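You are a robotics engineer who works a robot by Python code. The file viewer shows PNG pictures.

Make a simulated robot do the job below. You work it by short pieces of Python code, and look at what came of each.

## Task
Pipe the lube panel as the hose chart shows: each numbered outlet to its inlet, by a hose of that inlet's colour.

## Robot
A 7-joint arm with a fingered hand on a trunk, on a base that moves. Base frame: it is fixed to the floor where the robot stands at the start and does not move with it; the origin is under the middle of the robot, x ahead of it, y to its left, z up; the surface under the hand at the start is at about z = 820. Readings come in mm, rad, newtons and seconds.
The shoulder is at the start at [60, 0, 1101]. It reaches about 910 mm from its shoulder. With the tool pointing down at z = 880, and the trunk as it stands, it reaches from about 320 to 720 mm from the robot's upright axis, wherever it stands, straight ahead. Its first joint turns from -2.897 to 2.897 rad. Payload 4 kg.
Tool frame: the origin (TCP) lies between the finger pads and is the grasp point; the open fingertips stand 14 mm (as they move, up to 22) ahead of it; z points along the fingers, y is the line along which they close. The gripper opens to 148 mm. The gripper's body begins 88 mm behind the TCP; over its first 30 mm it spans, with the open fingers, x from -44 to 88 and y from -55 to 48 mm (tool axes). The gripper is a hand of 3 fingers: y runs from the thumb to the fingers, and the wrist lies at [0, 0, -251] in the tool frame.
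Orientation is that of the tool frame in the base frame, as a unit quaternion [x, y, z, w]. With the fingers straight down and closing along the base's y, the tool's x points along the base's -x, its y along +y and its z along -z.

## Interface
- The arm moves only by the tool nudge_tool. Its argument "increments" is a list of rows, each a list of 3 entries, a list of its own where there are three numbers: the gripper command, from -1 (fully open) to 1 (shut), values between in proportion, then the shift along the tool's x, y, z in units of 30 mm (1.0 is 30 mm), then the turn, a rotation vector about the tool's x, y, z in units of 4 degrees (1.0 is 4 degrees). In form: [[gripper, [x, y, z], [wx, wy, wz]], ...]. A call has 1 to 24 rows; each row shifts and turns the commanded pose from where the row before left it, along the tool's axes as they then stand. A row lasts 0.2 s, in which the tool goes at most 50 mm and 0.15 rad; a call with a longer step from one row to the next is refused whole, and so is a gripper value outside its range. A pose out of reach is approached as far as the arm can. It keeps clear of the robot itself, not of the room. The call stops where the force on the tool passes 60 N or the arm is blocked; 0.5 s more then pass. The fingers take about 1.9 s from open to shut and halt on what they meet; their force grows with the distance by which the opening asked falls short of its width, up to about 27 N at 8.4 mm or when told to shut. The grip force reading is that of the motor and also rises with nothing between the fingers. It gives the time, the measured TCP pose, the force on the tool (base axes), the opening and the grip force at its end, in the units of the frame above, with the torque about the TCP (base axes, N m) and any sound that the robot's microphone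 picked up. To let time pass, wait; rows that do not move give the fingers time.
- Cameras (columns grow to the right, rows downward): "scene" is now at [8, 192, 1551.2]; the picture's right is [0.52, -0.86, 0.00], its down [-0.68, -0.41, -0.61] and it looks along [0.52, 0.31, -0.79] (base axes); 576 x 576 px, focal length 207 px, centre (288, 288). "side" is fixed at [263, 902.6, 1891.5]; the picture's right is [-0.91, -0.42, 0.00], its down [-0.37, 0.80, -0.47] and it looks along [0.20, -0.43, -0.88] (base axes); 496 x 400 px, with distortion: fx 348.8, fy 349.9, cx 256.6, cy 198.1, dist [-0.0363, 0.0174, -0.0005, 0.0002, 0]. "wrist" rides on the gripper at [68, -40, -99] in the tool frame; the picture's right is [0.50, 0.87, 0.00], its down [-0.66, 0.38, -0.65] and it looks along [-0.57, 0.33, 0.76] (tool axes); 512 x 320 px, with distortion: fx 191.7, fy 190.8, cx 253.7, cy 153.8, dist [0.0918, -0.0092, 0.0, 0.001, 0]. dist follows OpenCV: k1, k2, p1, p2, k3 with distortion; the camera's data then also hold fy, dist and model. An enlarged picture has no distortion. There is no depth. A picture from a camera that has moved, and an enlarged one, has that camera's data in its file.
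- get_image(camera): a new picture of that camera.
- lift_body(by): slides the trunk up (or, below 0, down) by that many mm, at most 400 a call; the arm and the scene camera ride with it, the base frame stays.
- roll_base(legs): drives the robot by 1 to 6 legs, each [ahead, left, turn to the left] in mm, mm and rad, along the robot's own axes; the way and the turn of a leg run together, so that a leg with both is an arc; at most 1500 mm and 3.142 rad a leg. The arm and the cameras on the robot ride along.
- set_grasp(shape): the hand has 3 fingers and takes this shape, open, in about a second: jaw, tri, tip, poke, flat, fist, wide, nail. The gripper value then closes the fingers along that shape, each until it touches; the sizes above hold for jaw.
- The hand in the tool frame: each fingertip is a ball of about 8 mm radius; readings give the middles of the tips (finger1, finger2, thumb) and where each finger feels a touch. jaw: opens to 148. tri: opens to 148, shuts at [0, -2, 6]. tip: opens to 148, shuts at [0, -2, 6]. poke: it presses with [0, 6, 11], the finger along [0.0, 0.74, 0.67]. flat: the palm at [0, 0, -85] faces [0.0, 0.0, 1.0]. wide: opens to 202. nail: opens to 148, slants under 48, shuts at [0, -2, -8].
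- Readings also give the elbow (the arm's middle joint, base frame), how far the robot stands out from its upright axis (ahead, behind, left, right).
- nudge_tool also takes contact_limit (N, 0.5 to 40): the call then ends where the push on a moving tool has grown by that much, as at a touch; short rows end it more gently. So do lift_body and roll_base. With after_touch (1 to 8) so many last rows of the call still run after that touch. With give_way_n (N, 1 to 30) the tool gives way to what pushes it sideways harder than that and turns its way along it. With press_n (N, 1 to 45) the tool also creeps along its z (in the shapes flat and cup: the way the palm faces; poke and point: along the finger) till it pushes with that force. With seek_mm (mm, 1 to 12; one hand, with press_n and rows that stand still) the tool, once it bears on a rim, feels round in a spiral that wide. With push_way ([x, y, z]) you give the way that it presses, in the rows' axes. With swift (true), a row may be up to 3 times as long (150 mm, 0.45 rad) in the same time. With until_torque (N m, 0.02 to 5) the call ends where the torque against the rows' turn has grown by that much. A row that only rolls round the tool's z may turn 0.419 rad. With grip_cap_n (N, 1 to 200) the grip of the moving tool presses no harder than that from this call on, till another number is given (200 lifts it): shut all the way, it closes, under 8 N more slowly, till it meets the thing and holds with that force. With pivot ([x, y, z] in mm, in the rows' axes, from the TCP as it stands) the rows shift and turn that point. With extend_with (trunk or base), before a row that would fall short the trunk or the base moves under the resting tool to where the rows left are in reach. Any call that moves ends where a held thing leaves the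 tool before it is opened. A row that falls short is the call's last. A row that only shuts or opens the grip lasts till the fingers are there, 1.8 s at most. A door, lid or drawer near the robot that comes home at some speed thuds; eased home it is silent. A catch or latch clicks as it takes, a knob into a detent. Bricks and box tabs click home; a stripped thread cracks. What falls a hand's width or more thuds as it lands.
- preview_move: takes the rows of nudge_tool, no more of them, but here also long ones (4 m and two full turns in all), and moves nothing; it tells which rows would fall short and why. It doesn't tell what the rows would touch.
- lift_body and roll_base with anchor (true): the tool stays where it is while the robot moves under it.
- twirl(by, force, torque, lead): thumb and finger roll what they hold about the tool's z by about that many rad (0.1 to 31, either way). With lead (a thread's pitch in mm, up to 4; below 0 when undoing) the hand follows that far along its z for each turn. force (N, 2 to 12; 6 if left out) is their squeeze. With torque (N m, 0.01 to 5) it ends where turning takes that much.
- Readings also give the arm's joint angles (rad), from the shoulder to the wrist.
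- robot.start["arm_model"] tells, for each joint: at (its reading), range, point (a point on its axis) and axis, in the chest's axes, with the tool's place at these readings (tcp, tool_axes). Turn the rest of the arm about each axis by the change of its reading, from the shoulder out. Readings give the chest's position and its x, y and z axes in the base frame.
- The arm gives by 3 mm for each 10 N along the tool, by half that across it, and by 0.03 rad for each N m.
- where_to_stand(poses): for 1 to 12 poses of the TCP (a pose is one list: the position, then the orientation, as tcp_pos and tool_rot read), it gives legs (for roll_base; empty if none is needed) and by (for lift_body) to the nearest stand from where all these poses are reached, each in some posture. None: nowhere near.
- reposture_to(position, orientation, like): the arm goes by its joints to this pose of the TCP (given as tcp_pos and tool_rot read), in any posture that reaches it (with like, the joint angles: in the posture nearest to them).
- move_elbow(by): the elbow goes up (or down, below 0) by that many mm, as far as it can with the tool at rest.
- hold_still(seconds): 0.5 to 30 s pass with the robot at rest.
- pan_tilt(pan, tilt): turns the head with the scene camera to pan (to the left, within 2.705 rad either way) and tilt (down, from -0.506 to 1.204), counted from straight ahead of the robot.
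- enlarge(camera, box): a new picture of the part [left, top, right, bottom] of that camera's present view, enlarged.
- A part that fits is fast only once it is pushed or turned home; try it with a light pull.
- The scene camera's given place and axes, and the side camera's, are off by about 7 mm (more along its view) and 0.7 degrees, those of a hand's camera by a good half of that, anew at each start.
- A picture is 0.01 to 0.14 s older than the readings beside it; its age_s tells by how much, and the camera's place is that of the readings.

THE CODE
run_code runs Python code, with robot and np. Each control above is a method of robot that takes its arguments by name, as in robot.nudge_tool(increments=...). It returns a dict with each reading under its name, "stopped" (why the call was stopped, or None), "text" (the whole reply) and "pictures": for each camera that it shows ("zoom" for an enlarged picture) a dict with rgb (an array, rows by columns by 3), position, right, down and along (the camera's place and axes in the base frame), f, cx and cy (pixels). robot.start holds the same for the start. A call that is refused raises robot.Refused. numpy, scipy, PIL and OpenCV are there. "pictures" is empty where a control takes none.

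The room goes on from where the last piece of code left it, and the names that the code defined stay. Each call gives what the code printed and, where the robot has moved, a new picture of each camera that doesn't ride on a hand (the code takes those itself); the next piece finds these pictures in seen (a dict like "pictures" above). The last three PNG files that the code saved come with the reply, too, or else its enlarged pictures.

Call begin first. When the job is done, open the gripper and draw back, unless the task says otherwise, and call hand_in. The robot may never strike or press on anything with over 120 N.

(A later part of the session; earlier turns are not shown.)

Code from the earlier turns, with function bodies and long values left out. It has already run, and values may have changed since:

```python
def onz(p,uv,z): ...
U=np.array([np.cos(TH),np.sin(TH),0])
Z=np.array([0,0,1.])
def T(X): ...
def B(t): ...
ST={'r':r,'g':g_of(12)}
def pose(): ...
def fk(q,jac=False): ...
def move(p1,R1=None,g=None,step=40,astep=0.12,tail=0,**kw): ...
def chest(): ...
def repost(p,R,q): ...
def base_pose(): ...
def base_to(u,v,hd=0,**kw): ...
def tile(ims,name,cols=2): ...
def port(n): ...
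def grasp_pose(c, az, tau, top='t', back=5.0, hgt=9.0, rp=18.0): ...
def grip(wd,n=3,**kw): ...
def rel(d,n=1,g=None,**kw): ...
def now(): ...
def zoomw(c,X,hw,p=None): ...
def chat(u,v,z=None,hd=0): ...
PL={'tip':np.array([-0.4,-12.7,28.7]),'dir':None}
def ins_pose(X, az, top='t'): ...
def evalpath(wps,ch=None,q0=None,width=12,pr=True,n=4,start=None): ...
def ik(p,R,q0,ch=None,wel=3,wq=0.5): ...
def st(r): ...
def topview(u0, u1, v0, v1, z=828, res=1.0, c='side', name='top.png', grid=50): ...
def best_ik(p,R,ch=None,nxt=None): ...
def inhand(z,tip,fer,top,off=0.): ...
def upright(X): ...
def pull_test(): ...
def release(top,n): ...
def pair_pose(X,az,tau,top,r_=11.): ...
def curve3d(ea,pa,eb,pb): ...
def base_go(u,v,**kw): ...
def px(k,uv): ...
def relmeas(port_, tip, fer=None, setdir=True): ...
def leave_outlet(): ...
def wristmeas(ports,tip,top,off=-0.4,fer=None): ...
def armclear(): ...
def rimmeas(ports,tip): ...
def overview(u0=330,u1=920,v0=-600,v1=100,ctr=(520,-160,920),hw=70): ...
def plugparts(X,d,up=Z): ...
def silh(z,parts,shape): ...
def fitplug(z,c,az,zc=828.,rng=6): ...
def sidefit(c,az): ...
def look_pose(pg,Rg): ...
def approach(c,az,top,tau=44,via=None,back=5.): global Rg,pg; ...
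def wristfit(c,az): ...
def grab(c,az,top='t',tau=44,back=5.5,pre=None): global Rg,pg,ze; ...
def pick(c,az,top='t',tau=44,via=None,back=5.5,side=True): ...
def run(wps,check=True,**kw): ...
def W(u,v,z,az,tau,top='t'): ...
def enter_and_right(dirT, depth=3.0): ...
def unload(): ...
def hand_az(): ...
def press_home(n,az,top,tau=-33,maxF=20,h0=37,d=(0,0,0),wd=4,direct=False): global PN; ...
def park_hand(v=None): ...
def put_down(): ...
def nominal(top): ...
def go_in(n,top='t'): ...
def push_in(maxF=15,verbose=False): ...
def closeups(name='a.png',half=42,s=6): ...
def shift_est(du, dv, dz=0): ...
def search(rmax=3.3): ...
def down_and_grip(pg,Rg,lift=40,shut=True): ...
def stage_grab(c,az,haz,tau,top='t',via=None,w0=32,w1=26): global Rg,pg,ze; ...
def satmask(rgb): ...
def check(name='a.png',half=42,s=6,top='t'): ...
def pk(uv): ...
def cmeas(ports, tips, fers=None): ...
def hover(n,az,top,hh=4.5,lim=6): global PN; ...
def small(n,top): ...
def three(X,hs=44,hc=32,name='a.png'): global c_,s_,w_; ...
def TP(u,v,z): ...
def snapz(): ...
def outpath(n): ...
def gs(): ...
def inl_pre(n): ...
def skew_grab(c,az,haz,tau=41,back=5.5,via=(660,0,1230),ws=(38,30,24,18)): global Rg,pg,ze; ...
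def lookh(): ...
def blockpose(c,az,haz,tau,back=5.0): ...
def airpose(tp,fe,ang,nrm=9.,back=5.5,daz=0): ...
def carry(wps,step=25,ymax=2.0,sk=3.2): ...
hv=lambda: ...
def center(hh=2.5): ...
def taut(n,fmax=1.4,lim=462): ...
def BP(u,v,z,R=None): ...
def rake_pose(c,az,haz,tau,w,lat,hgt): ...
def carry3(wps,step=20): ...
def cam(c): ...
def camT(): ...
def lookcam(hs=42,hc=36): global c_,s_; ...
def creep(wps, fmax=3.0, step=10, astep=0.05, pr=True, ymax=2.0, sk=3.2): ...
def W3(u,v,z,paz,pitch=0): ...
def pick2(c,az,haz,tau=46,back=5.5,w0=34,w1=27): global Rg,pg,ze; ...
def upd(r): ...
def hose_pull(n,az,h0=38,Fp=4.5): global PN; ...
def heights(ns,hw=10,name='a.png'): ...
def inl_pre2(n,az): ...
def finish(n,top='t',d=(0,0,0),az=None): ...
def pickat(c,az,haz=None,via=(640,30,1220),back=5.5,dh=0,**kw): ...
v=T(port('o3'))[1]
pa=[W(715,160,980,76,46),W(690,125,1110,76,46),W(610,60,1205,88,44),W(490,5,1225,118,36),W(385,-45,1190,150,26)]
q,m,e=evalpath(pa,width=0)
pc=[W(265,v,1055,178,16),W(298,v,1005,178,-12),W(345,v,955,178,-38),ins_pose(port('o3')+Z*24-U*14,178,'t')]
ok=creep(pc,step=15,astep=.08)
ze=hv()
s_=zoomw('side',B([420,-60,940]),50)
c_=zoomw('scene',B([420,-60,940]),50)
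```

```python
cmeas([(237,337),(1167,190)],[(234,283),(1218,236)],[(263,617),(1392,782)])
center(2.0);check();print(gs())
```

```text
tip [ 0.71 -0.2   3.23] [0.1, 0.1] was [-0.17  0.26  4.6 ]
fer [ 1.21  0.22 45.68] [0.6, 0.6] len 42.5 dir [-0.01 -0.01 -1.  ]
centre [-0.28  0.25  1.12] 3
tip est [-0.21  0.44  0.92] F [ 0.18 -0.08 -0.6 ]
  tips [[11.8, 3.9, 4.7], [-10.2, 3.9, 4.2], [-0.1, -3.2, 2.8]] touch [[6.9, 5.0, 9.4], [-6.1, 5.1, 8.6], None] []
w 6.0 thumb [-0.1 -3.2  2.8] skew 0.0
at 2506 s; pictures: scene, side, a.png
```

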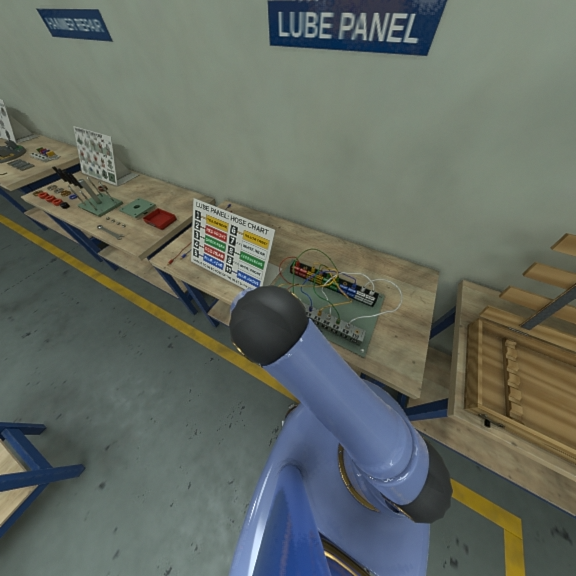

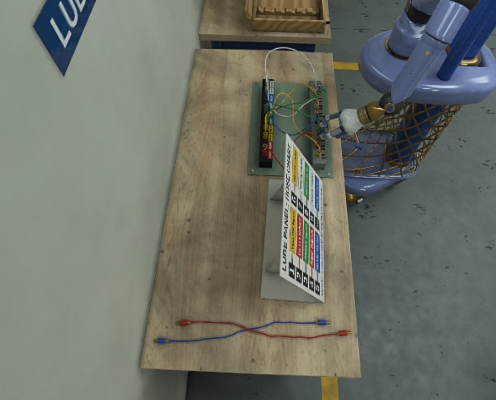

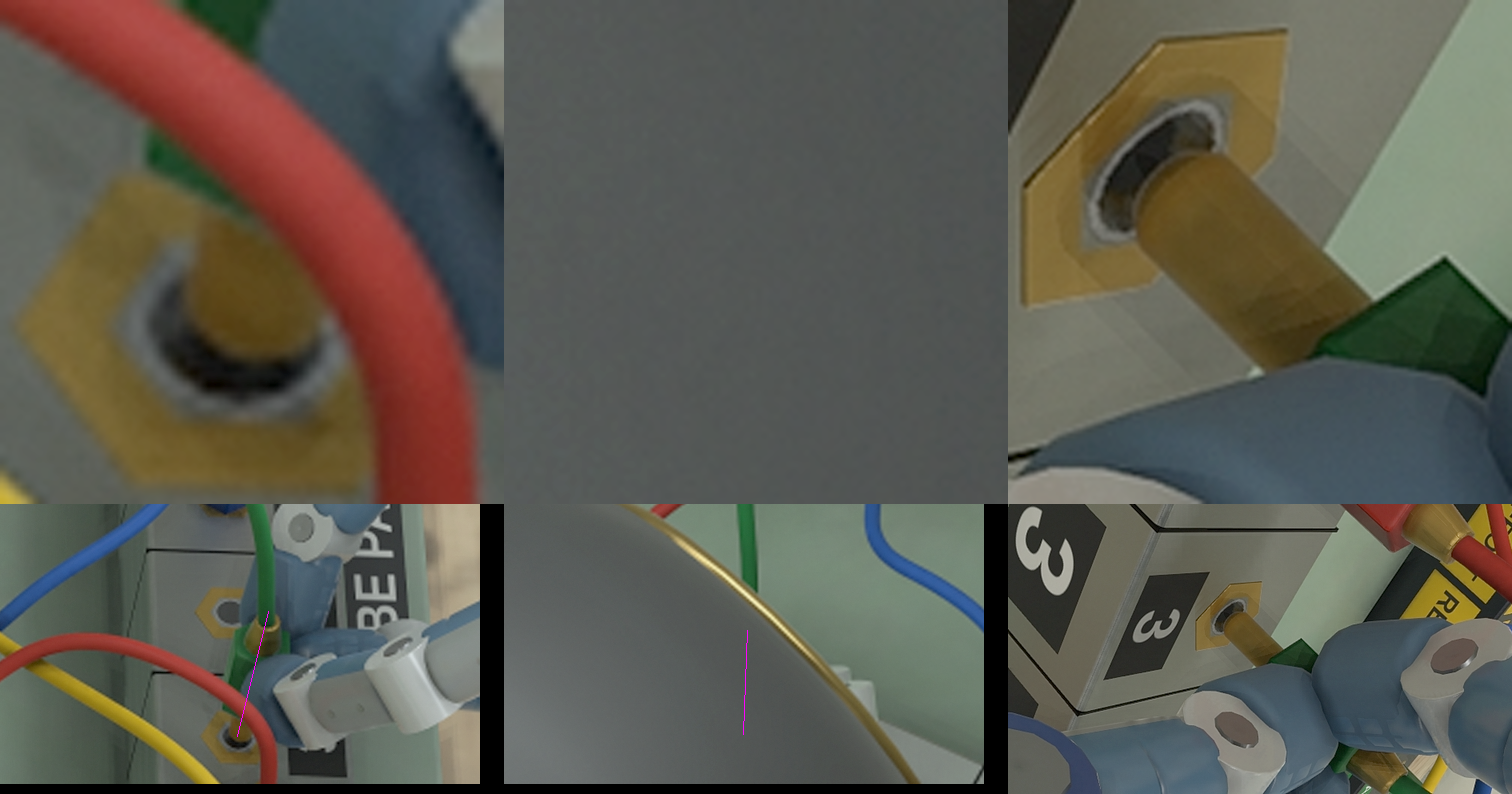

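```python
cmeas([(237,337),(1159,171)],[(251,307),(1184,197)])
center(1.2)
finish('o3','t',az=178)
```

```text
tip [-0.16  0.02  1.99] [0.09, 0.09] was [-0.21  0.44  0.92]
centre [-0.16  0.02  1.99] 0
  [heard snap at 2515.6]
heard snap at [ -0.52  -0.56 -18.12] [ 0.03 -0.98  9.  ]
snap 1.9:-0.4 1.0:-1.1 0.2:-0.2 -1.6:-0.1 -1.6:1.5 -1.6:2.2 -3.4:3.7 -5.2:2.4 -7.4:3.1 -7.4:4.3 -8.6:6.0 -9.2:7.5 -8.9:10.0 -11.5:10.6 -13.2:11.3 -13.4:11.3 -13.4:11.8 -18.1:9.0 [ -0.52  -0.56 -18.12] [ 0.03 -0.98  9.  ]
pull [-1.45  1.47 -5.9 ] rose 3.4 True None
released o3 [1.16 0.71 0.7 ] None
o3 snap ['o7', 'i10', 'i9', 'o9', 'i4', 'o1', 'i3', 'o6', 'i8', 'o5', 'i1', 'i5', 'o8', 'o2', 'i6', 'o3'] {'plugs': 99}
at 2520 s; pictures: scene, side, a.png
```

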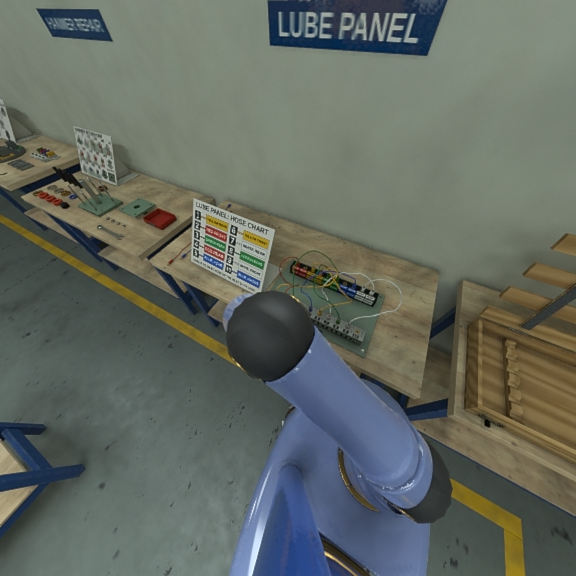

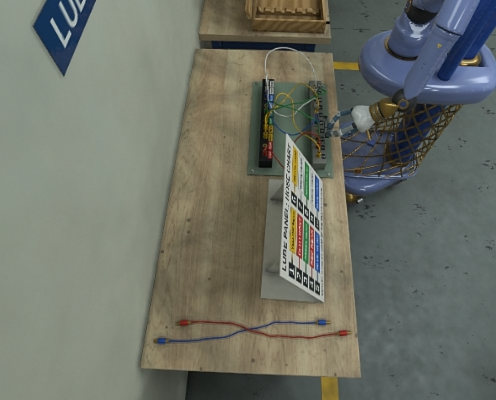

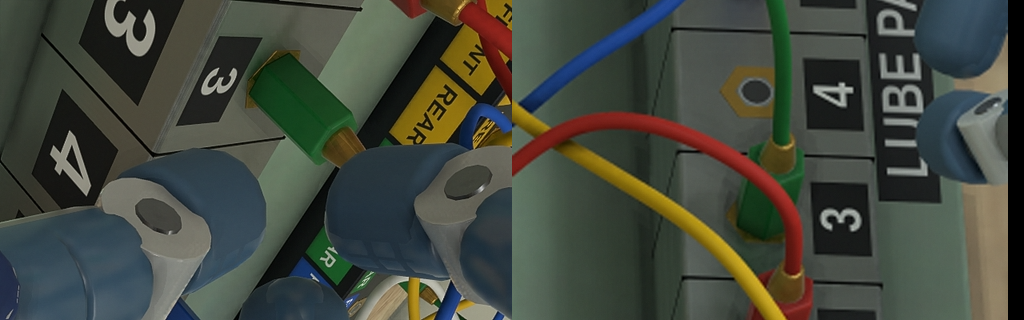

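```python
rel(-U*25+Z*15,2)
creep([(pose()[0]+Z*60-U*15,pose()[1]),W(320,-120,1190,190,-15),W(380,-450,1260,230,0)],step=30,astep=.12,ymax=99,sk=99)
upd(robot.pan_tilt(pan=1.5,tilt=0.95));now();c_=cam('scene')
print(ST['r']['stands out'],base_pose(),ST['r']['joint angles'])
im,_=topview(290,920,450,760,res=2.,name='a.png')
```

```text
[305. -61. 995.] [-0.2  0.6  0.5] w 14.2 thumb [  0.3 -13.5   6.3] skew 1.1
[ 322. -121. 1191.] [0.1 0.2 0.4] w 14.2 thumb [  0.3 -13.5   6.3] skew 1.1
[ 381. -451. 1259.] [-0.5  0.1  0.5] w 14.2 thumb [  0.3 -13.5   6.3] skew 1.1
[449.0, 310.0, 287.0, 303.0] (array([  -9.14, -446.7 , 1143.9 ]), np.float64(0.05154815419544886)) [-0.838, -0.133, -0.754, 1.695, -0.089, 1.539, -0.771]
at 2534 s; pictures: scene, side, a.png
```

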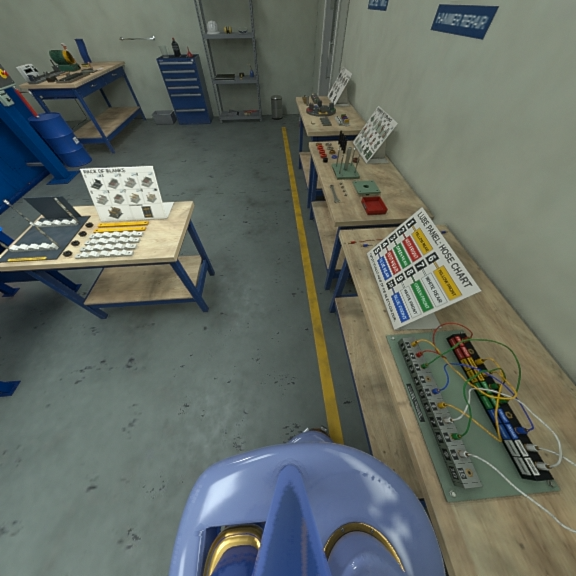

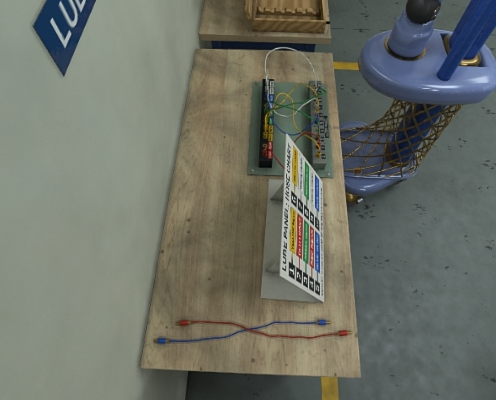

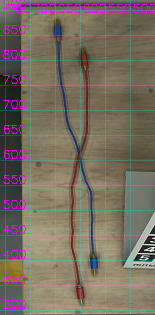

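```python
print([T(onz(c_,uv,821)).round() for uv in((192,202),(178,262),(330,229),(309,142))])
c,az=sidefit([808,592],3)
cb,azb=sidefit([857,645],0)
ch=chat(20,650)
pg,Rg=grasp_pose(c,az,46,'t',back=5.5,hgt=8.5);ph=B([680,600,1200]);qg=best_ik(ph,Rg,ch);print(qg)
evalpath([(pg+Z*130,Rg),(pg,Rg),W(790,598,950,0,50),W(770,600,1150,0,68),W(770,610,1360,0,85)],ch,qg,20,start=(ph,Rg))
```

```text
[array([-602., 1065.,  821.]), array([-568.,  532.,  821.]), array([243., 732., 821.]), array([ 286., 1982.,  821.])]
side fit [799.39 593.09] 7.9 q 0.81
side fit [856.5  645.42] 3.5 q 0.71
[ 0.11  0.24 -0.08  1.72  0.57  0.47  2.41]
[796. 593. 970.] [0.16 0.86 0.01 1.45 1.33 0.21 1.61] m 0.73 e 0.1 {}
[796. 593. 840.] [ 0.15  1.14 -0.    1.36  2.16  0.25  0.76] m 0.70 e 0.2 {'a_chart': 7, 'h_table': 0}
[790. 598. 950.] [ 0.08  0.87 -0.03  1.56  2.63  0.18  0.45] m 0.23 e 0.2 {'a_chart': 16}
[ 770.  600. 1150.] [-0.02  0.49 -0.17  1.79  2.71  0.35  0.43] m 0.15 e 0.1 {}
[ 770.  610. 1360.] [-0.14  0.28 -0.28  1.65  2.66  0.3   0.53] m 0.17 e 0.0 {}
at 2534 s; pictures: 3592_zoom.png, 3594_zoom.png
```

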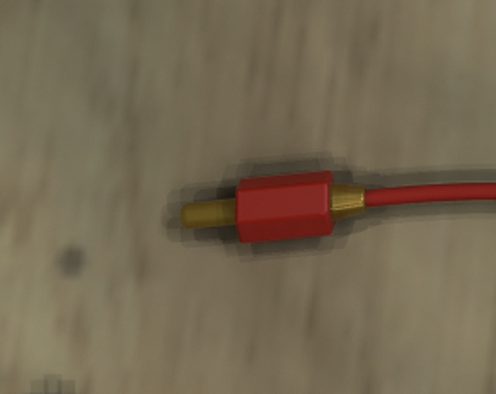

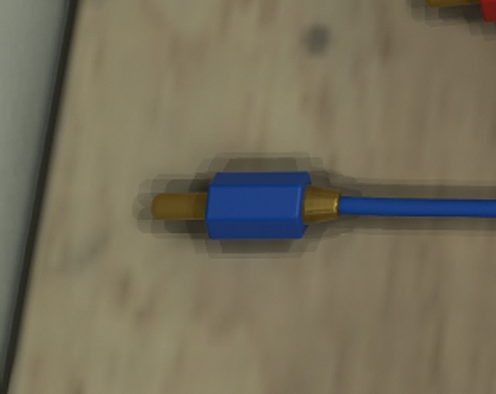

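```python
for bu,bv,haz in((-40,740,-4),(-20,800,-4),(-40,700,-4),(0,850,-4)):
    ch=chat(bu,bv)
    pg,Rg=grasp_pose(c,haz,46,'t',back=5.5,hgt=8.5);ph=B([700,610,1200]);qg=best_ik(ph,Rg,ch);print(bu,bv,qg)
    evalpath([(pg+Z*130,Rg),(pg,Rg),W(790,602,950,-4,46),W(770,610,1150,-6,56),W(760,610,1350,-12,70)],ch,qg,20,start=(ph,Rg))
```

```text
-40 740 [ 0.12  0.5  -0.16  1.34  0.38  0.54  2.73]
[796. 593. 970.] [ 0.22  1.07 -0.    1.03  0.42  0.27  2.63] m 0.25 e 0.3 {}
[796. 593. 840.] [0.22 1.33 0.01 0.92 0.84 0.14 2.2 ] m 0.45 e 0.4 {'a_chart': 49, 'h_table': 0}
[790. 602. 950.] [ 0.21  1.07 -0.01  1.08  0.51  0.21  2.55] m 0.46 e 0.4 {}
[ 770.  610. 1150.] [ 0.19  0.69 -0.01  1.28  0.4   0.21  2.71] m 0.30 e 0.2 {}
[ 760.  610. 1350.] [-0.09  0.52 -0.41  1.16  0.44  0.29  2.88] m 0.12 e 0.1 {}
-20 800 [ 0.27  0.49 -0.13  1.35  0.51  0.57  2.53]
[796. 593. 970.] [ 0.32  1.06 -0.    1.05  0.65  0.31  2.34] m 0.48 e 0.2 {}
[796. 593. 840.] [0.33 1.32 0.   0.94 1.1  0.2  1.87] m 0.74 e 0.4 {'h_table': 0}
[790. 602. 950.] [ 0.31  1.06 -0.01  1.11  0.78  0.25  2.21] m 0.79 e 0.3 {}
[ 770.  610. 1150.] [ 0.31  0.67 -0.01  1.31  0.74  0.26  2.31] m 0.69 e 0.2 {}
[ 760.  610. 1350.] [ 0.22  0.47 -0.1   1.19  0.39  0.28  2.77] m 0.23 e 0.1 {}
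-40 700 [-0.03  0.48 -0.27  1.38  0.38  0.52  2.8 ]
[796. 593. 970.] [ 0.15  1.04 -0.02  1.08  0.33  0.23  2.77] m 0.19 e 0.2 {}
[796. 593. 840.] [0.16 1.3  0.02 0.98 0.75 0.08 2.32] m 0.27 e 0.4 {'a_chart': 44, 'h_table': 0}
[790. 602. 950.] [ 0.14  1.05 -0.01  1.13  0.35  0.17  2.75] m 0.25 e 0.3 {'a_chart': 47}
[ 770.  610. 1150.] [ 0.05  0.67 -0.12  1.32  0.39  0.19  2.8 ] m 0.21 e 0.2 {}
[ 760.  610. 1350.] [-0.28  0.53 -0.6   1.18  0.48  0.3   2.94] m 0.06 e 0.1 {}
0 850 [ 0.39  0.49 -0.11  1.34  0.59  0.62  2.39]
[796. 593. 970.] [ 0.41  1.05 -0.    1.06  0.77  0.35  2.16] m 0.65 e 0.2 {}
[796. 593. 840.] [0.41 1.32 0.   0.95 1.18 0.26 1.73] m 0.74 e 0.4 {'h_table': 0}
[790. 602. 950.] [ 0.4   1.06 -0.    1.12  0.91  0.31  2.02] m 0.81 e 0.3 {}
[ 770.  610. 1150.] [ 0.41  0.67 -0.01  1.31  0.91  0.32  2.09] m 0.91 e 0.2 {}
[ 760.  610. 1350.] [ 0.37  0.46 -0.03  1.21  0.61  0.31  2.5 ] m 0.50 e 0.1 {}
at 2534 s; pictures: none, as the robot has not moved
```

```python
base_to(-40,200);base_to(-20,815);upd(robot.pan_tilt(pan=-0.3,tilt=0.95))
pickat(c,az,haz=-2,via=(700,620,1200),back=5)
```

```text
base (array([ -38.14,  198.51, 1145.  ]), np.float64(-0.20276584508799822)) None [-110.1, 171.2, 0.39]
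base (array([ -24.43,  809.36, 1145.1 ]), np.float64(0.5345878111632943)) None [-331.7, 737.7, 0.399]
side fit [799.4  593.09] 7.9 q 0.81
[ 0.3   0.51 -0.11  1.32  0.53  0.6   2.48]
[796. 593. 970.] [ 0.36  1.09 -0.    0.98  0.67  0.37  2.29] m 0.55 e 0.3 {}
[796. 593. 840.] [0.36 1.36 0.   0.86 1.   0.27 1.94] m 0.70 e 0.5 {'h_table': -1, 'a_chart': 49}
{'chart': 75, 'plugs': 99} [ 1.13 -0.14 -0.2 ]
[796. 593. 880.] [ 0.36  1.27 -0.    0.92  0.91  0.28  2.03] m 0.79 e 0.4 {}
[796. 593. 840.] [ 0.36  1.36 -0.    0.86  1.    0.27  1.94] m 0.70 e 0.5 {'h_table': 0, 'a_chart': 49}
wrist fit [798.93 591.49] 8.4 q 0.91 shift [-0.47 -1.6 ]
(array([-1.4,  0.5,  1.4]), np.float64(0.2))
down [-2.19 -0.1  -0.04] [0.48 0.12 2.8 ] tips z [829.31 829.46 851.24]
held w 4.5 thumb [-0.1 -2.3  2.4] skew 0.4 14.6 None
at 2570 s; pictures: scene, side, a.png
```

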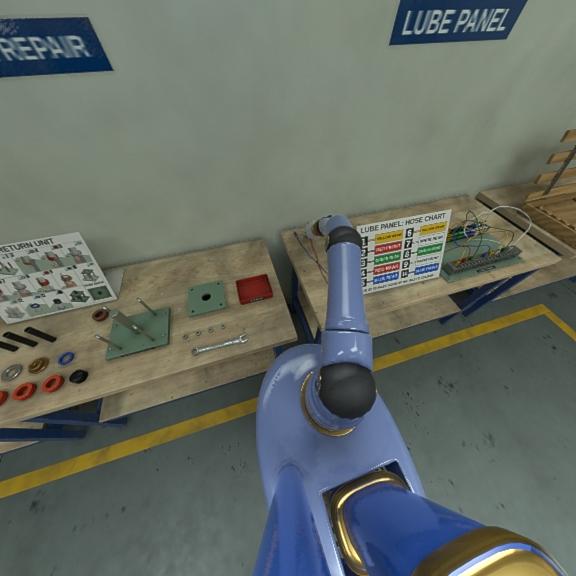

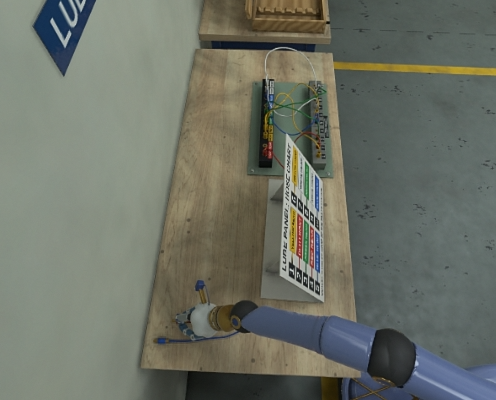

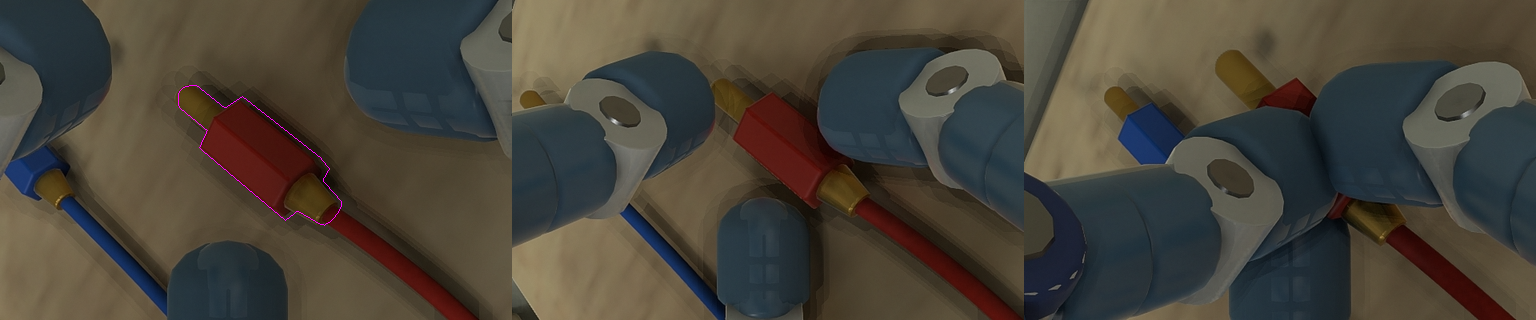

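```python
PL['tip'],PL['dir']=inhand(ze,(205,61),(370,235),'t',off=0.)
pa=[W(802,598,960,-2,46),W(812,603,1100,-4,52),W(800,600,1230,-10,58)]
q,m,e=evalpath(pa,width=0)
ok=e<2 and creep(pa,step=22,astep=.1)
ch=chat(20,640);q1,e=ik(*pa[-1],np.array(ST['r']['joint angles']),ch);print(q1,e)
evalpath([W(775,520,1230,-30,56),W(745,450,1220,-48,52)],ch,q1,0)
ze=hv();s_=zoomw('side',B([600,560,950]),140);c_=zoomw('scene',B([600,560,1000]),90);tile([ze,s_,c_],'a.png',3)
```

```text
tip [  0.   -14.07  28.24] len 41.6 angle 41.7
[802. 598. 960.] [ 0.35  1.13 -0.    0.95  0.66  0.36  2.3 ] m 0.70 e 0.4 {}
[ 812.  603. 1100.] [ 0.33  0.93 -0.    0.95  0.51  0.42  2.51] m 0.49 e 0.3 {}
[ 800.  600. 1230.] [ 0.29  0.75 -0.05  0.95  0.32  0.45  2.8 ] m 0.20 e 0.2 {}
[804. 599. 959.] [-0.3 -0.1 -0.4] w 4.6 thumb [-0.1 -2.3  2.4] skew 0.4
[ 811.  605. 1101.] [ 0.8  0.2 -0.4] w 4.6 thumb [-0.1 -2.3  2.4] skew 0.4
[ 801.  602. 1230.] [ 0.4 -0.1 -0.9] w 4.5 thumb [-0.1 -2.3  2.4] skew 0.4
[-0.39  0.55 -0.61  1.38  0.48  0.29  2.96] 0.06361515619841245
[ 775.  520. 1230.] [-0.69  0.92 -1.4   1.34  1.02  0.61  3.  ] m 0.01 e 0.4 {}
[ 745.  450. 1220.] [-0.56  1.37 -1.97  1.39  1.56  1.08  3.  ] m 0.01 e 30.1 {}
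at 2579 s; pictures: scene, side, a.png
```

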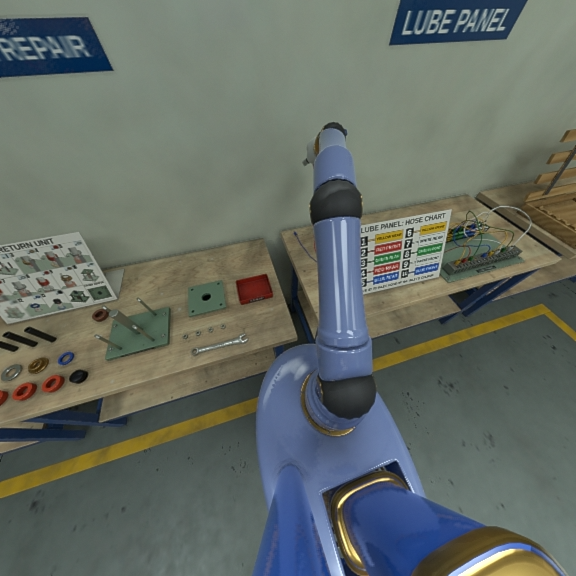

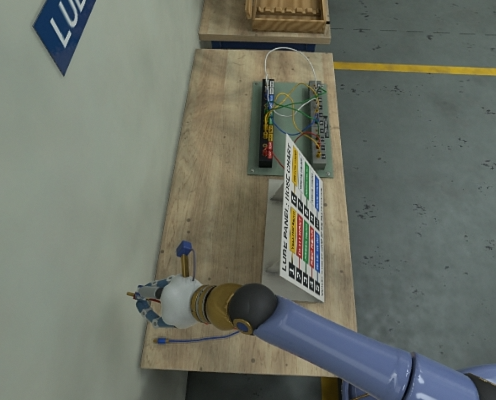

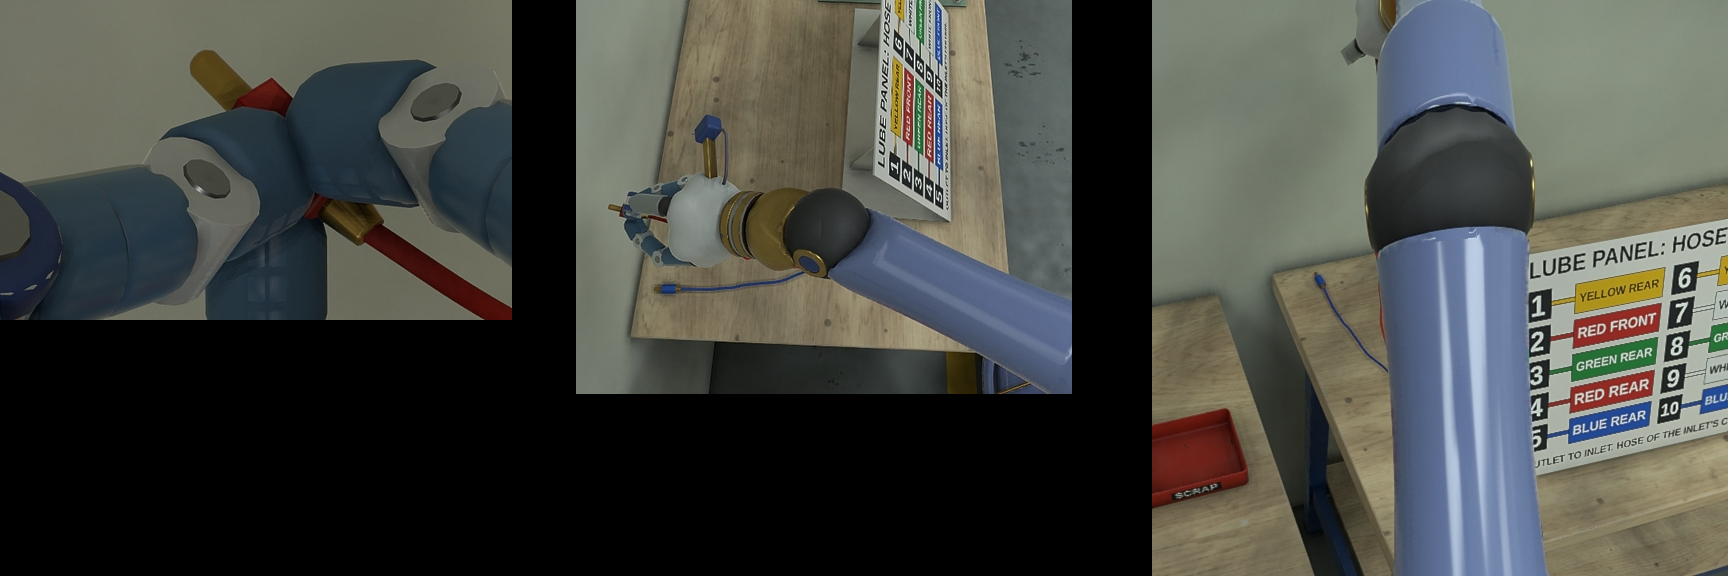

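```python
q0=np.array(ST['r']['joint angles'])
P1=W(770,570,1225,-48,56)
qf,e=ik(*P1,[0.2,.7,0,1.,2.2,-.7,1.6]);print(qf,e)
c_,A_=chest()
for s in np.linspace(0,1,7):
    pp,RR=fk(q0+(qf-q0)*s)[:2];R_=A_@RR;print(T(c_+A_@pp).round(),'z',T(R_[:,2]),'x',T(R_[:,0]))
ch=chat(10,600);q1,e=ik(*P1,qf,ch);print(q1,e)
P2=W(745,480,1215,-55,52)
q2,_,_=evalpath([P2],ch,q1,0,start=P1)
ch=chat(58,-150);P3=W(745,-100,1215,-55,52);q3,e=ik(*P3,q2,ch);print(q3,e)
evalpath([W(740,-170,1080,-70,48),W(735,-230,950,-80,46),W(730,-262,850,-82,46)],ch,q3,0,start=P3)
```

```text
[ 0.15  0.85  0.01  0.76  2.35 -0.85  1.02] 0.2587696061004139
[ 801.  601. 1231.] z [ 0.83 -0.14 -0.53] x [-0.17 -0.99 -0.  ]
[ 837.  613. 1288.] z [ 0.94 -0.16 -0.3 ] x [-0.17 -0.99 -0.01]
[ 848.  602. 1333.] z [ 0.96 -0.26 -0.12] x [-0.27 -0.96 -0.03]
[ 842.  576. 1350.] z [ 0.9  -0.42 -0.05] x [-0.43 -0.9  -0.06]
[ 824.  552. 1333.] z [ 0.81 -0.58 -0.12] x [-0.59 -0.8  -0.09]
[ 799.  546. 1287.] z [ 0.69 -0.66 -0.31] x [-0.71 -0.71 -0.07]
[ 770.  570. 1225.] z [ 0.56 -0.62 -0.56] x [-0.74 -0.67 -0.  ]
[-0.22  0.72 -0.    0.99  2.18 -1.07  1.39] 0.1365674918654314
[ 745.  480. 1215.] [-0.08  0.67 -0.    1.06  2.25 -1.05  1.36] m 0.62 e 0.1 {}
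[-0.39  0.64  0.    1.11  2.21 -1.29  1.58] 0.09906812679442852
[ 740. -170. 1080.] [-0.27  0.82 -0.    1.19  2.24 -1.23  1.85] m 0.62 e 0.2 {}
[ 735. -230.  950.] [-0.17  1.04  0.    1.15  2.23 -1.15  2.04] m 0.63 e 0.3 {}
[ 730. -262.  850.] [-0.11  1.24 -0.    1.09  2.17 -1.06  2.16] m 0.64 e 0.4 {'h_table': 14}
at 2579 s; pictures: none, as the robot has not moved
```

```python
Pa=W(810,610,1230,-5,78);qa,_,_=evalpath([Pa],width=0)
Pb=W(800,570,1230,-36,74);qf,e=ik(*Pb,[0.2,.7,0,1.,1.8,-.4,1.4]);print(qf,e)
for s in np.linspace(0,1,5):
    pp,RR=fk(qa+(qf-qa)*s)[:2];R_=A_@RR;print(T(c_+A_@pp).round(),'z',T(R_[:,2]),'x',T(R_[:,0]))
evalpath([P1],None,qf,0,start=Pb)
```

```text
[ 810.  610. 1230.] [ 0.32  0.71 -0.02  1.26  2.24  0.3   0.84] m 0.42 e 0.1 {}
[ 0.18  0.76 -0.    1.12  1.57 -0.44  1.71] 0.11651585585612981
[ 810.  610. 1230.] z [ 0.97 -0.09 -0.21] x [-0.09 -1.    0.  ]
[ 811.  608. 1207.] z [ 0.93 -0.17 -0.32] x [-0.19 -0.98 -0.02]
[ 808.  597. 1198.] z [ 0.88 -0.29 -0.37] x [-0.32 -0.95 -0.01]
[ 805.  583. 1206.] z [ 0.83 -0.43 -0.36] x [-0.46 -0.89  0.01]
[ 800.  570. 1230.] z [ 0.78 -0.56 -0.28] x [-0.59 -0.81 -0.  ]
[ 770.  570. 1225.] [ 0.15  0.85  0.    0.76  2.36 -0.85  1.02] m 0.51 e 0.3 {}
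at 2579 s; pictures: none, as the robot has not moved
```

```python
Pa=W(808,608,1230,-5,73);ok=creep([Pa],step=15,astep=.06);print(ST['r']['joint angles'])
if ok:
    r=repost(*Pb,qf);print(r['joint angles'],gs(),r['stopped'],T(pose()[0]))
    if not r['stopped'] and r['joint angles'][5]<0:
        ok=creep([P1],step=15,astep=.06);print(ST['r']['joint angles'])
ze=hv();s_=zoomw('side',B([650,560,950]),140);c_=zoomw('scene',B([650,560,1000]),90);tile([ze,s_,c_],'a.png',3)
```

```text
[ 809.  610. 1228.] [ 0.2  0.1 -0.2] w 4.6 thumb [-0.1 -2.3  2.4] skew 0.4
[0.649, 0.77, 0.569, 1.21, 0.883, -0.01, 1.857]
[0.197, 0.759, 0.023, 1.122, 1.557, -0.436, 1.705] w 4.6 thumb [-0.1 -2.3  2.4] skew 0.4 None [ 799.54  568.83 1229.7 ]
[ 771.  570. 1226.] [-0.2 -0.6  0.5] w 4.9 thumb [-0.1 -2.3  2.4] skew 0.4
[0.264, 0.86, 0.298, 0.759, 2.087, -0.927, 1.091]
at 2587 s; pictures: scene, side, a.png
```

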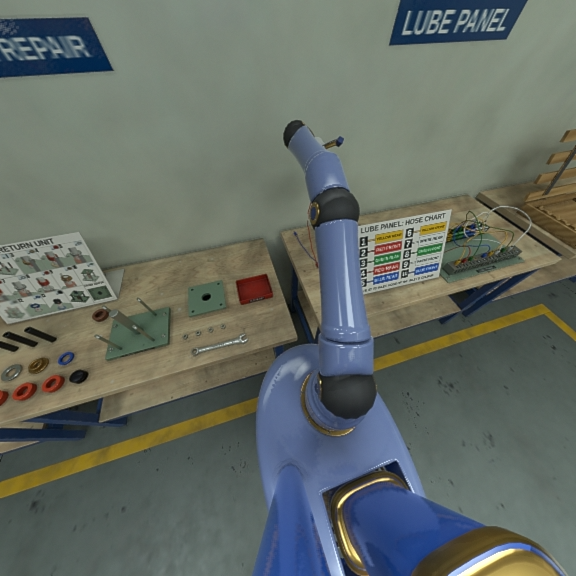

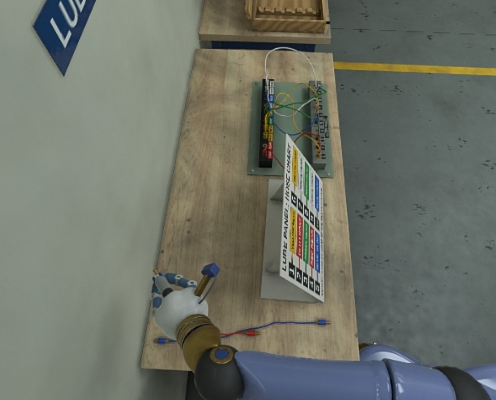

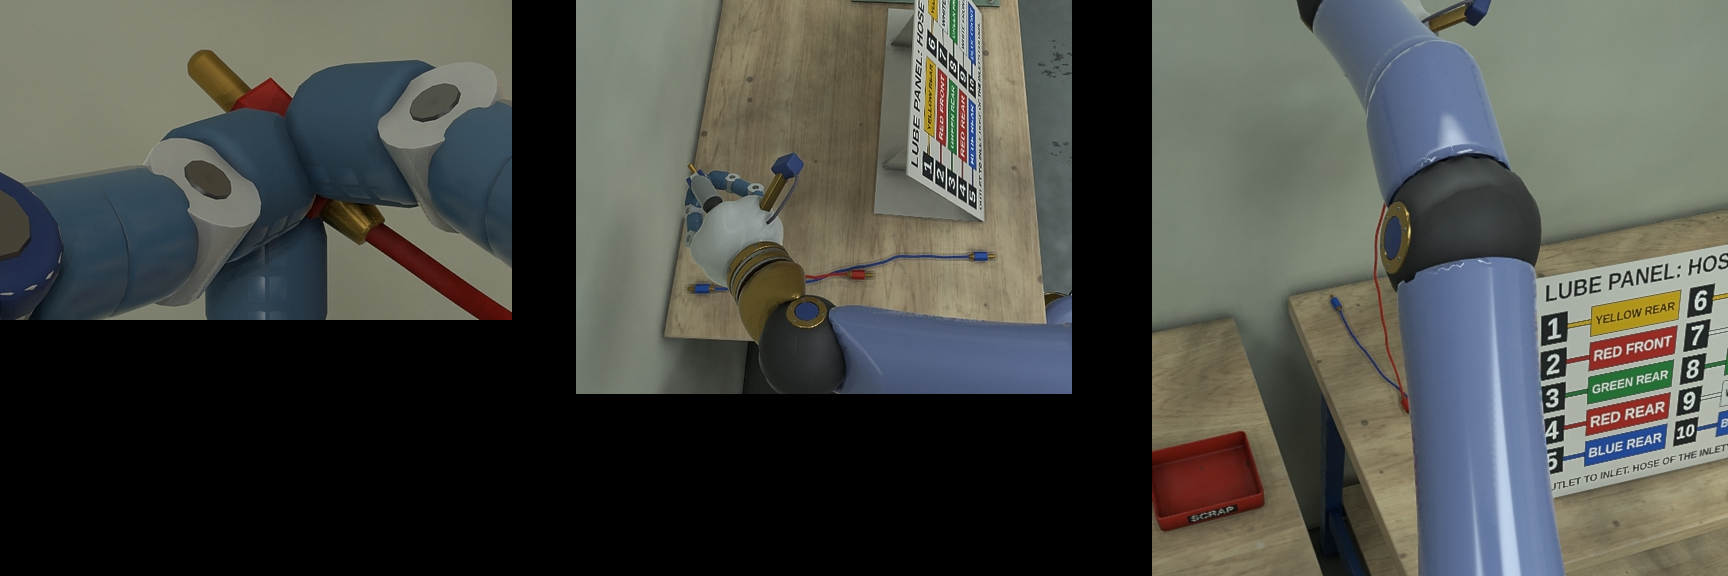

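```python
base_to(10,620,anchor=True);print(gs(),ST['r']['joint angles'])
pb=[W(765,560,1285,-48,58),W(750,470,1280,-55,56)]
q,m,e=evalpath(pb,width=0)
ok=e<2 and creep(pb,step=15,astep=.06)
base_to(15,430,anchor=True);print(gs(),ST['r']['joint angles'])
ze=hv();s_=zoomw('side',B([650,500,950]),140);c_=zoomw('scene',B([650,500,1000]),90);tile([ze,s_,c_],'a.png',3)
```

```text
base (array([   8.37,  622.27, 1144.  ]), np.float64(-0.22301624949659274)) None [-231.8, 576.9, 0.39]
w 4.9 thumb [-0.1 -2.3  2.4] skew 0.4 [-0.073, 0.721, 0.232, 1.005, 2.004, -1.11, 1.428]
[ 765.  560. 1285.] [-0.18  0.67  0.    0.9   2.2  -1.1   1.26] m 0.66 e 0.1 {}
[ 750.  470. 1280.] [-0.04  0.68 -0.    0.89  2.25 -1.1   1.22] m 0.61 e 0.1 {}
[ 765.  559. 1286.] [-0.3  0.  -0.5] w 4.9 thumb [-0.1 -2.3  2.4] skew 0.4
[ 749.  471. 1280.] [ 0.1  0.7 -0.6] w 4.9 thumb [-0.1 -2.3  2.4] skew 0.4
base (array([  15.71,  427.53, 1145.1 ]), np.float64(-0.22831816731510018)) None [-150.3, 405.9, 0.391]
w 4.9 thumb [-0.1 -2.3  2.4] skew 0.4 [-0.284, 0.857, 0.253, 0.583, 1.991, -1.492, 1.346]
at 2603 s; pictures: scene, side, a.png
```

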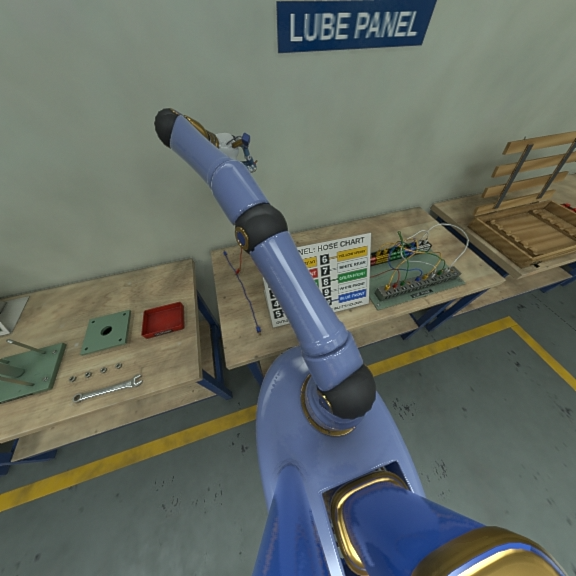

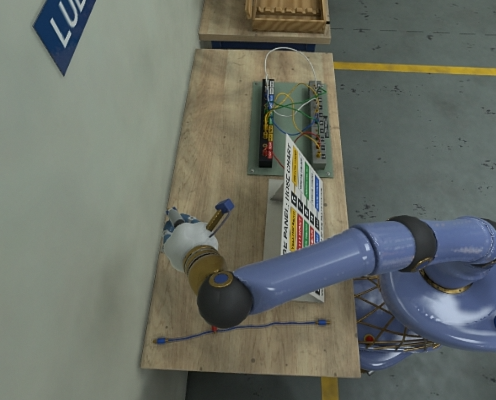

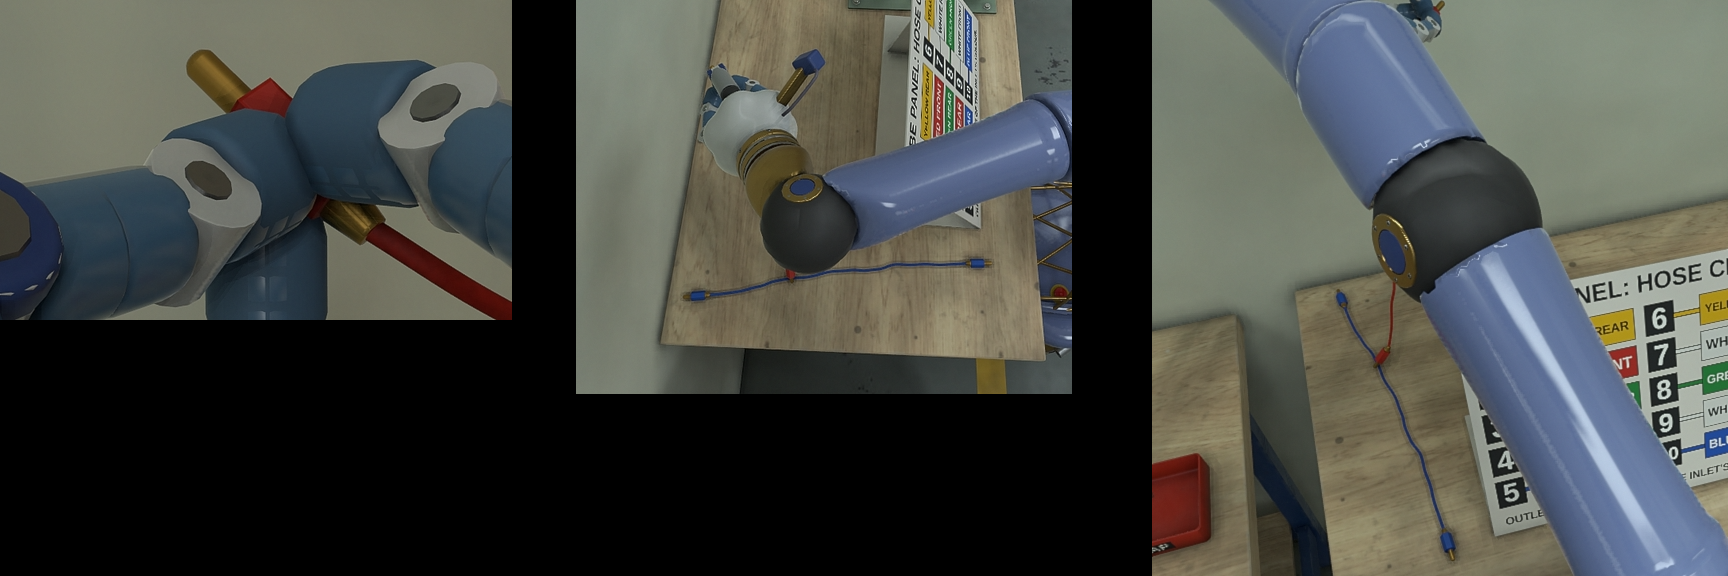

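```python
ok=creep([W(752,380,1285,-58,56),W(752,270,1260,-62,54)],step=18,astep=.06)
if ok:
    base_to(22,220,anchor=True);ok=creep([W(752,70,1230,-66,52)],step=18,astep=.06)
if ok:
    base_to(30,20,anchor=True);ok=creep([W(748,-70,1190,-70,50)],step=18,astep=.06)
print(gs(),ST['r']['joint angles'],armclear());upd(robot.pan_tilt(pan=0.2,tilt=0.95))
ze=hv();s_=zoomw('side',B([700,200,900]),140);c_=zoomw('scene',B([700,100,1000]),90);tile([ze,s_,c_],'a.png',3)
```

```text
[ 752.  381. 1286.] [ 0.7 -0.3 -0.7] w 4.9 thumb [-0.1 -2.3  2.4] skew 0.4
[ 750.  268. 1261.] [-0.1  0.2  0.7] w 4.9 thumb [-0.1 -2.3  2.4] skew 0.4
base (array([  21.4 ,  262.28, 1145.1 ]), np.float64(-0.09212846876488359)) None [-82.2, 249.7, 0.389]
[ 754.   69. 1228.] [0.3 0.7 0.3] w 4.9 thumb [-0.1 -2.3  2.4] skew 0.4
base (array([  27.33,   62.07, 1144.2 ]), np.float64(-0.01764465877293124)) None [1.0, 69.9, 0.392]
[ 748.  -71. 1188.] [ 0.1  1.  -0.5] w 4.9 thumb [-0.1 -2.3  2.4] skew 0.4
w 4.9 thumb [-0.1 -2.3  2.4] skew 0.4 [0.059, 0.836, 0.321, 0.855, 2.035, -1.384, 1.529] {'plugs': 99}
at 2629 s; pictures: scene, side, a.png
```

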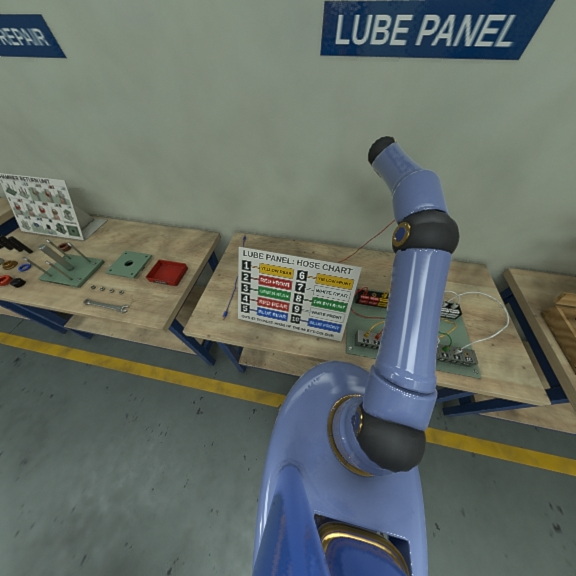

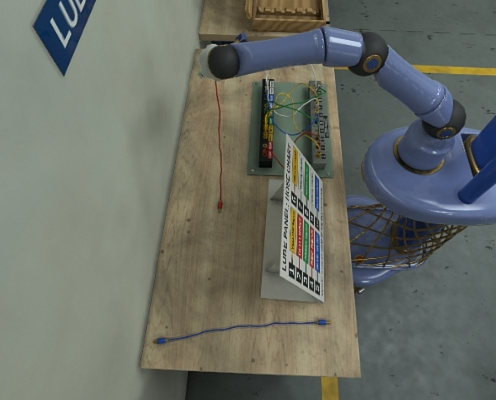

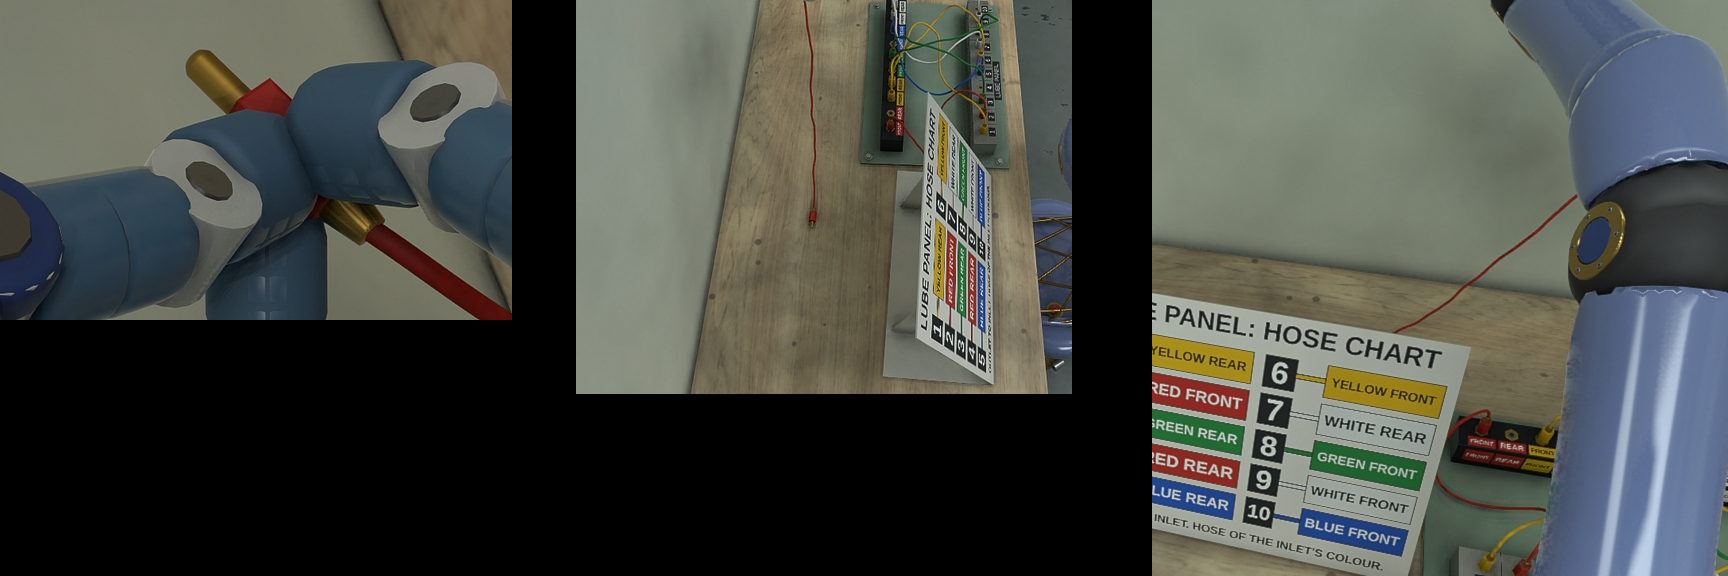

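```python
base_to(32,-140,anchor=True);base_to(58,-150,anchor=True)
pb=[W(748,-170,1080,-76,48),W(748,-235,950,-80,46),W(748,-268,848,-82,46)]
q,m,e=evalpath(pb,width=0)
ok=e<2 and creep(pb,step=18,astep=.06)
if ok:
    put_down();creep([W(740,-270,1000,-80,46),W(690,-280,1200,-70,40)],step=30,astep=.1,ymax=99,sk=99)
overview(330,920,-400,300,ctr=(590,-20,900),hw=50)
```

```text
base (array([  29.9 ,  -93.24, 1145.8 ]), np.float64(-0.010159175882557131)) None [67.2, -72.4, 0.392]
base (array([  59.51, -150.31, 1144.9 ]), np.float64(-0.00486527848374492)) None [108.7, -116.7, 0.387]
[ 748. -170. 1080.] [-0.27  0.91 -0.    1.    2.28 -1.36  1.85] m 0.44 e 0.3 {}
[ 748. -235.  950.] [-0.15  1.08 -0.    1.07  2.24 -1.16  2.  ] m 0.59 e 0.3 {}
[ 748. -268.  848.] [-0.1   1.3   0.    0.97  2.19 -1.09  2.09] m 0.63 e 0.5 {'h_table': 12}
[ 749. -170. 1079.] [ 1.1  1.3 -0.6] w 4.9 thumb [-0.1 -2.3  2.4] skew 0.4
[ 747. -234.  950.] [ 0.7 -0.2 -0.5] w 4.9 thumb [-0.1 -2.3  2.4] skew 0.4
[ 746. -267.  847.] [0.2 0.  0.1] w 4.9 thumb [-0.1 -2.3  2.4] skew 0.4
put [-0.32  0.78  1.6 ] True [835.54 834.87 841.08]
[ 741. -272. 1001.] [-0.  -0.1  0.4] w 29.1 thumb [  0.1 -22.5   5.8] skew -0.1
[ 690. -280. 1201.] [-0.1 -0.2  0.9] w 29.1 thumb [  0.1 -22.5   5.8] skew -0.1
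at 2656 s; pictures: scene, side, a.png
```

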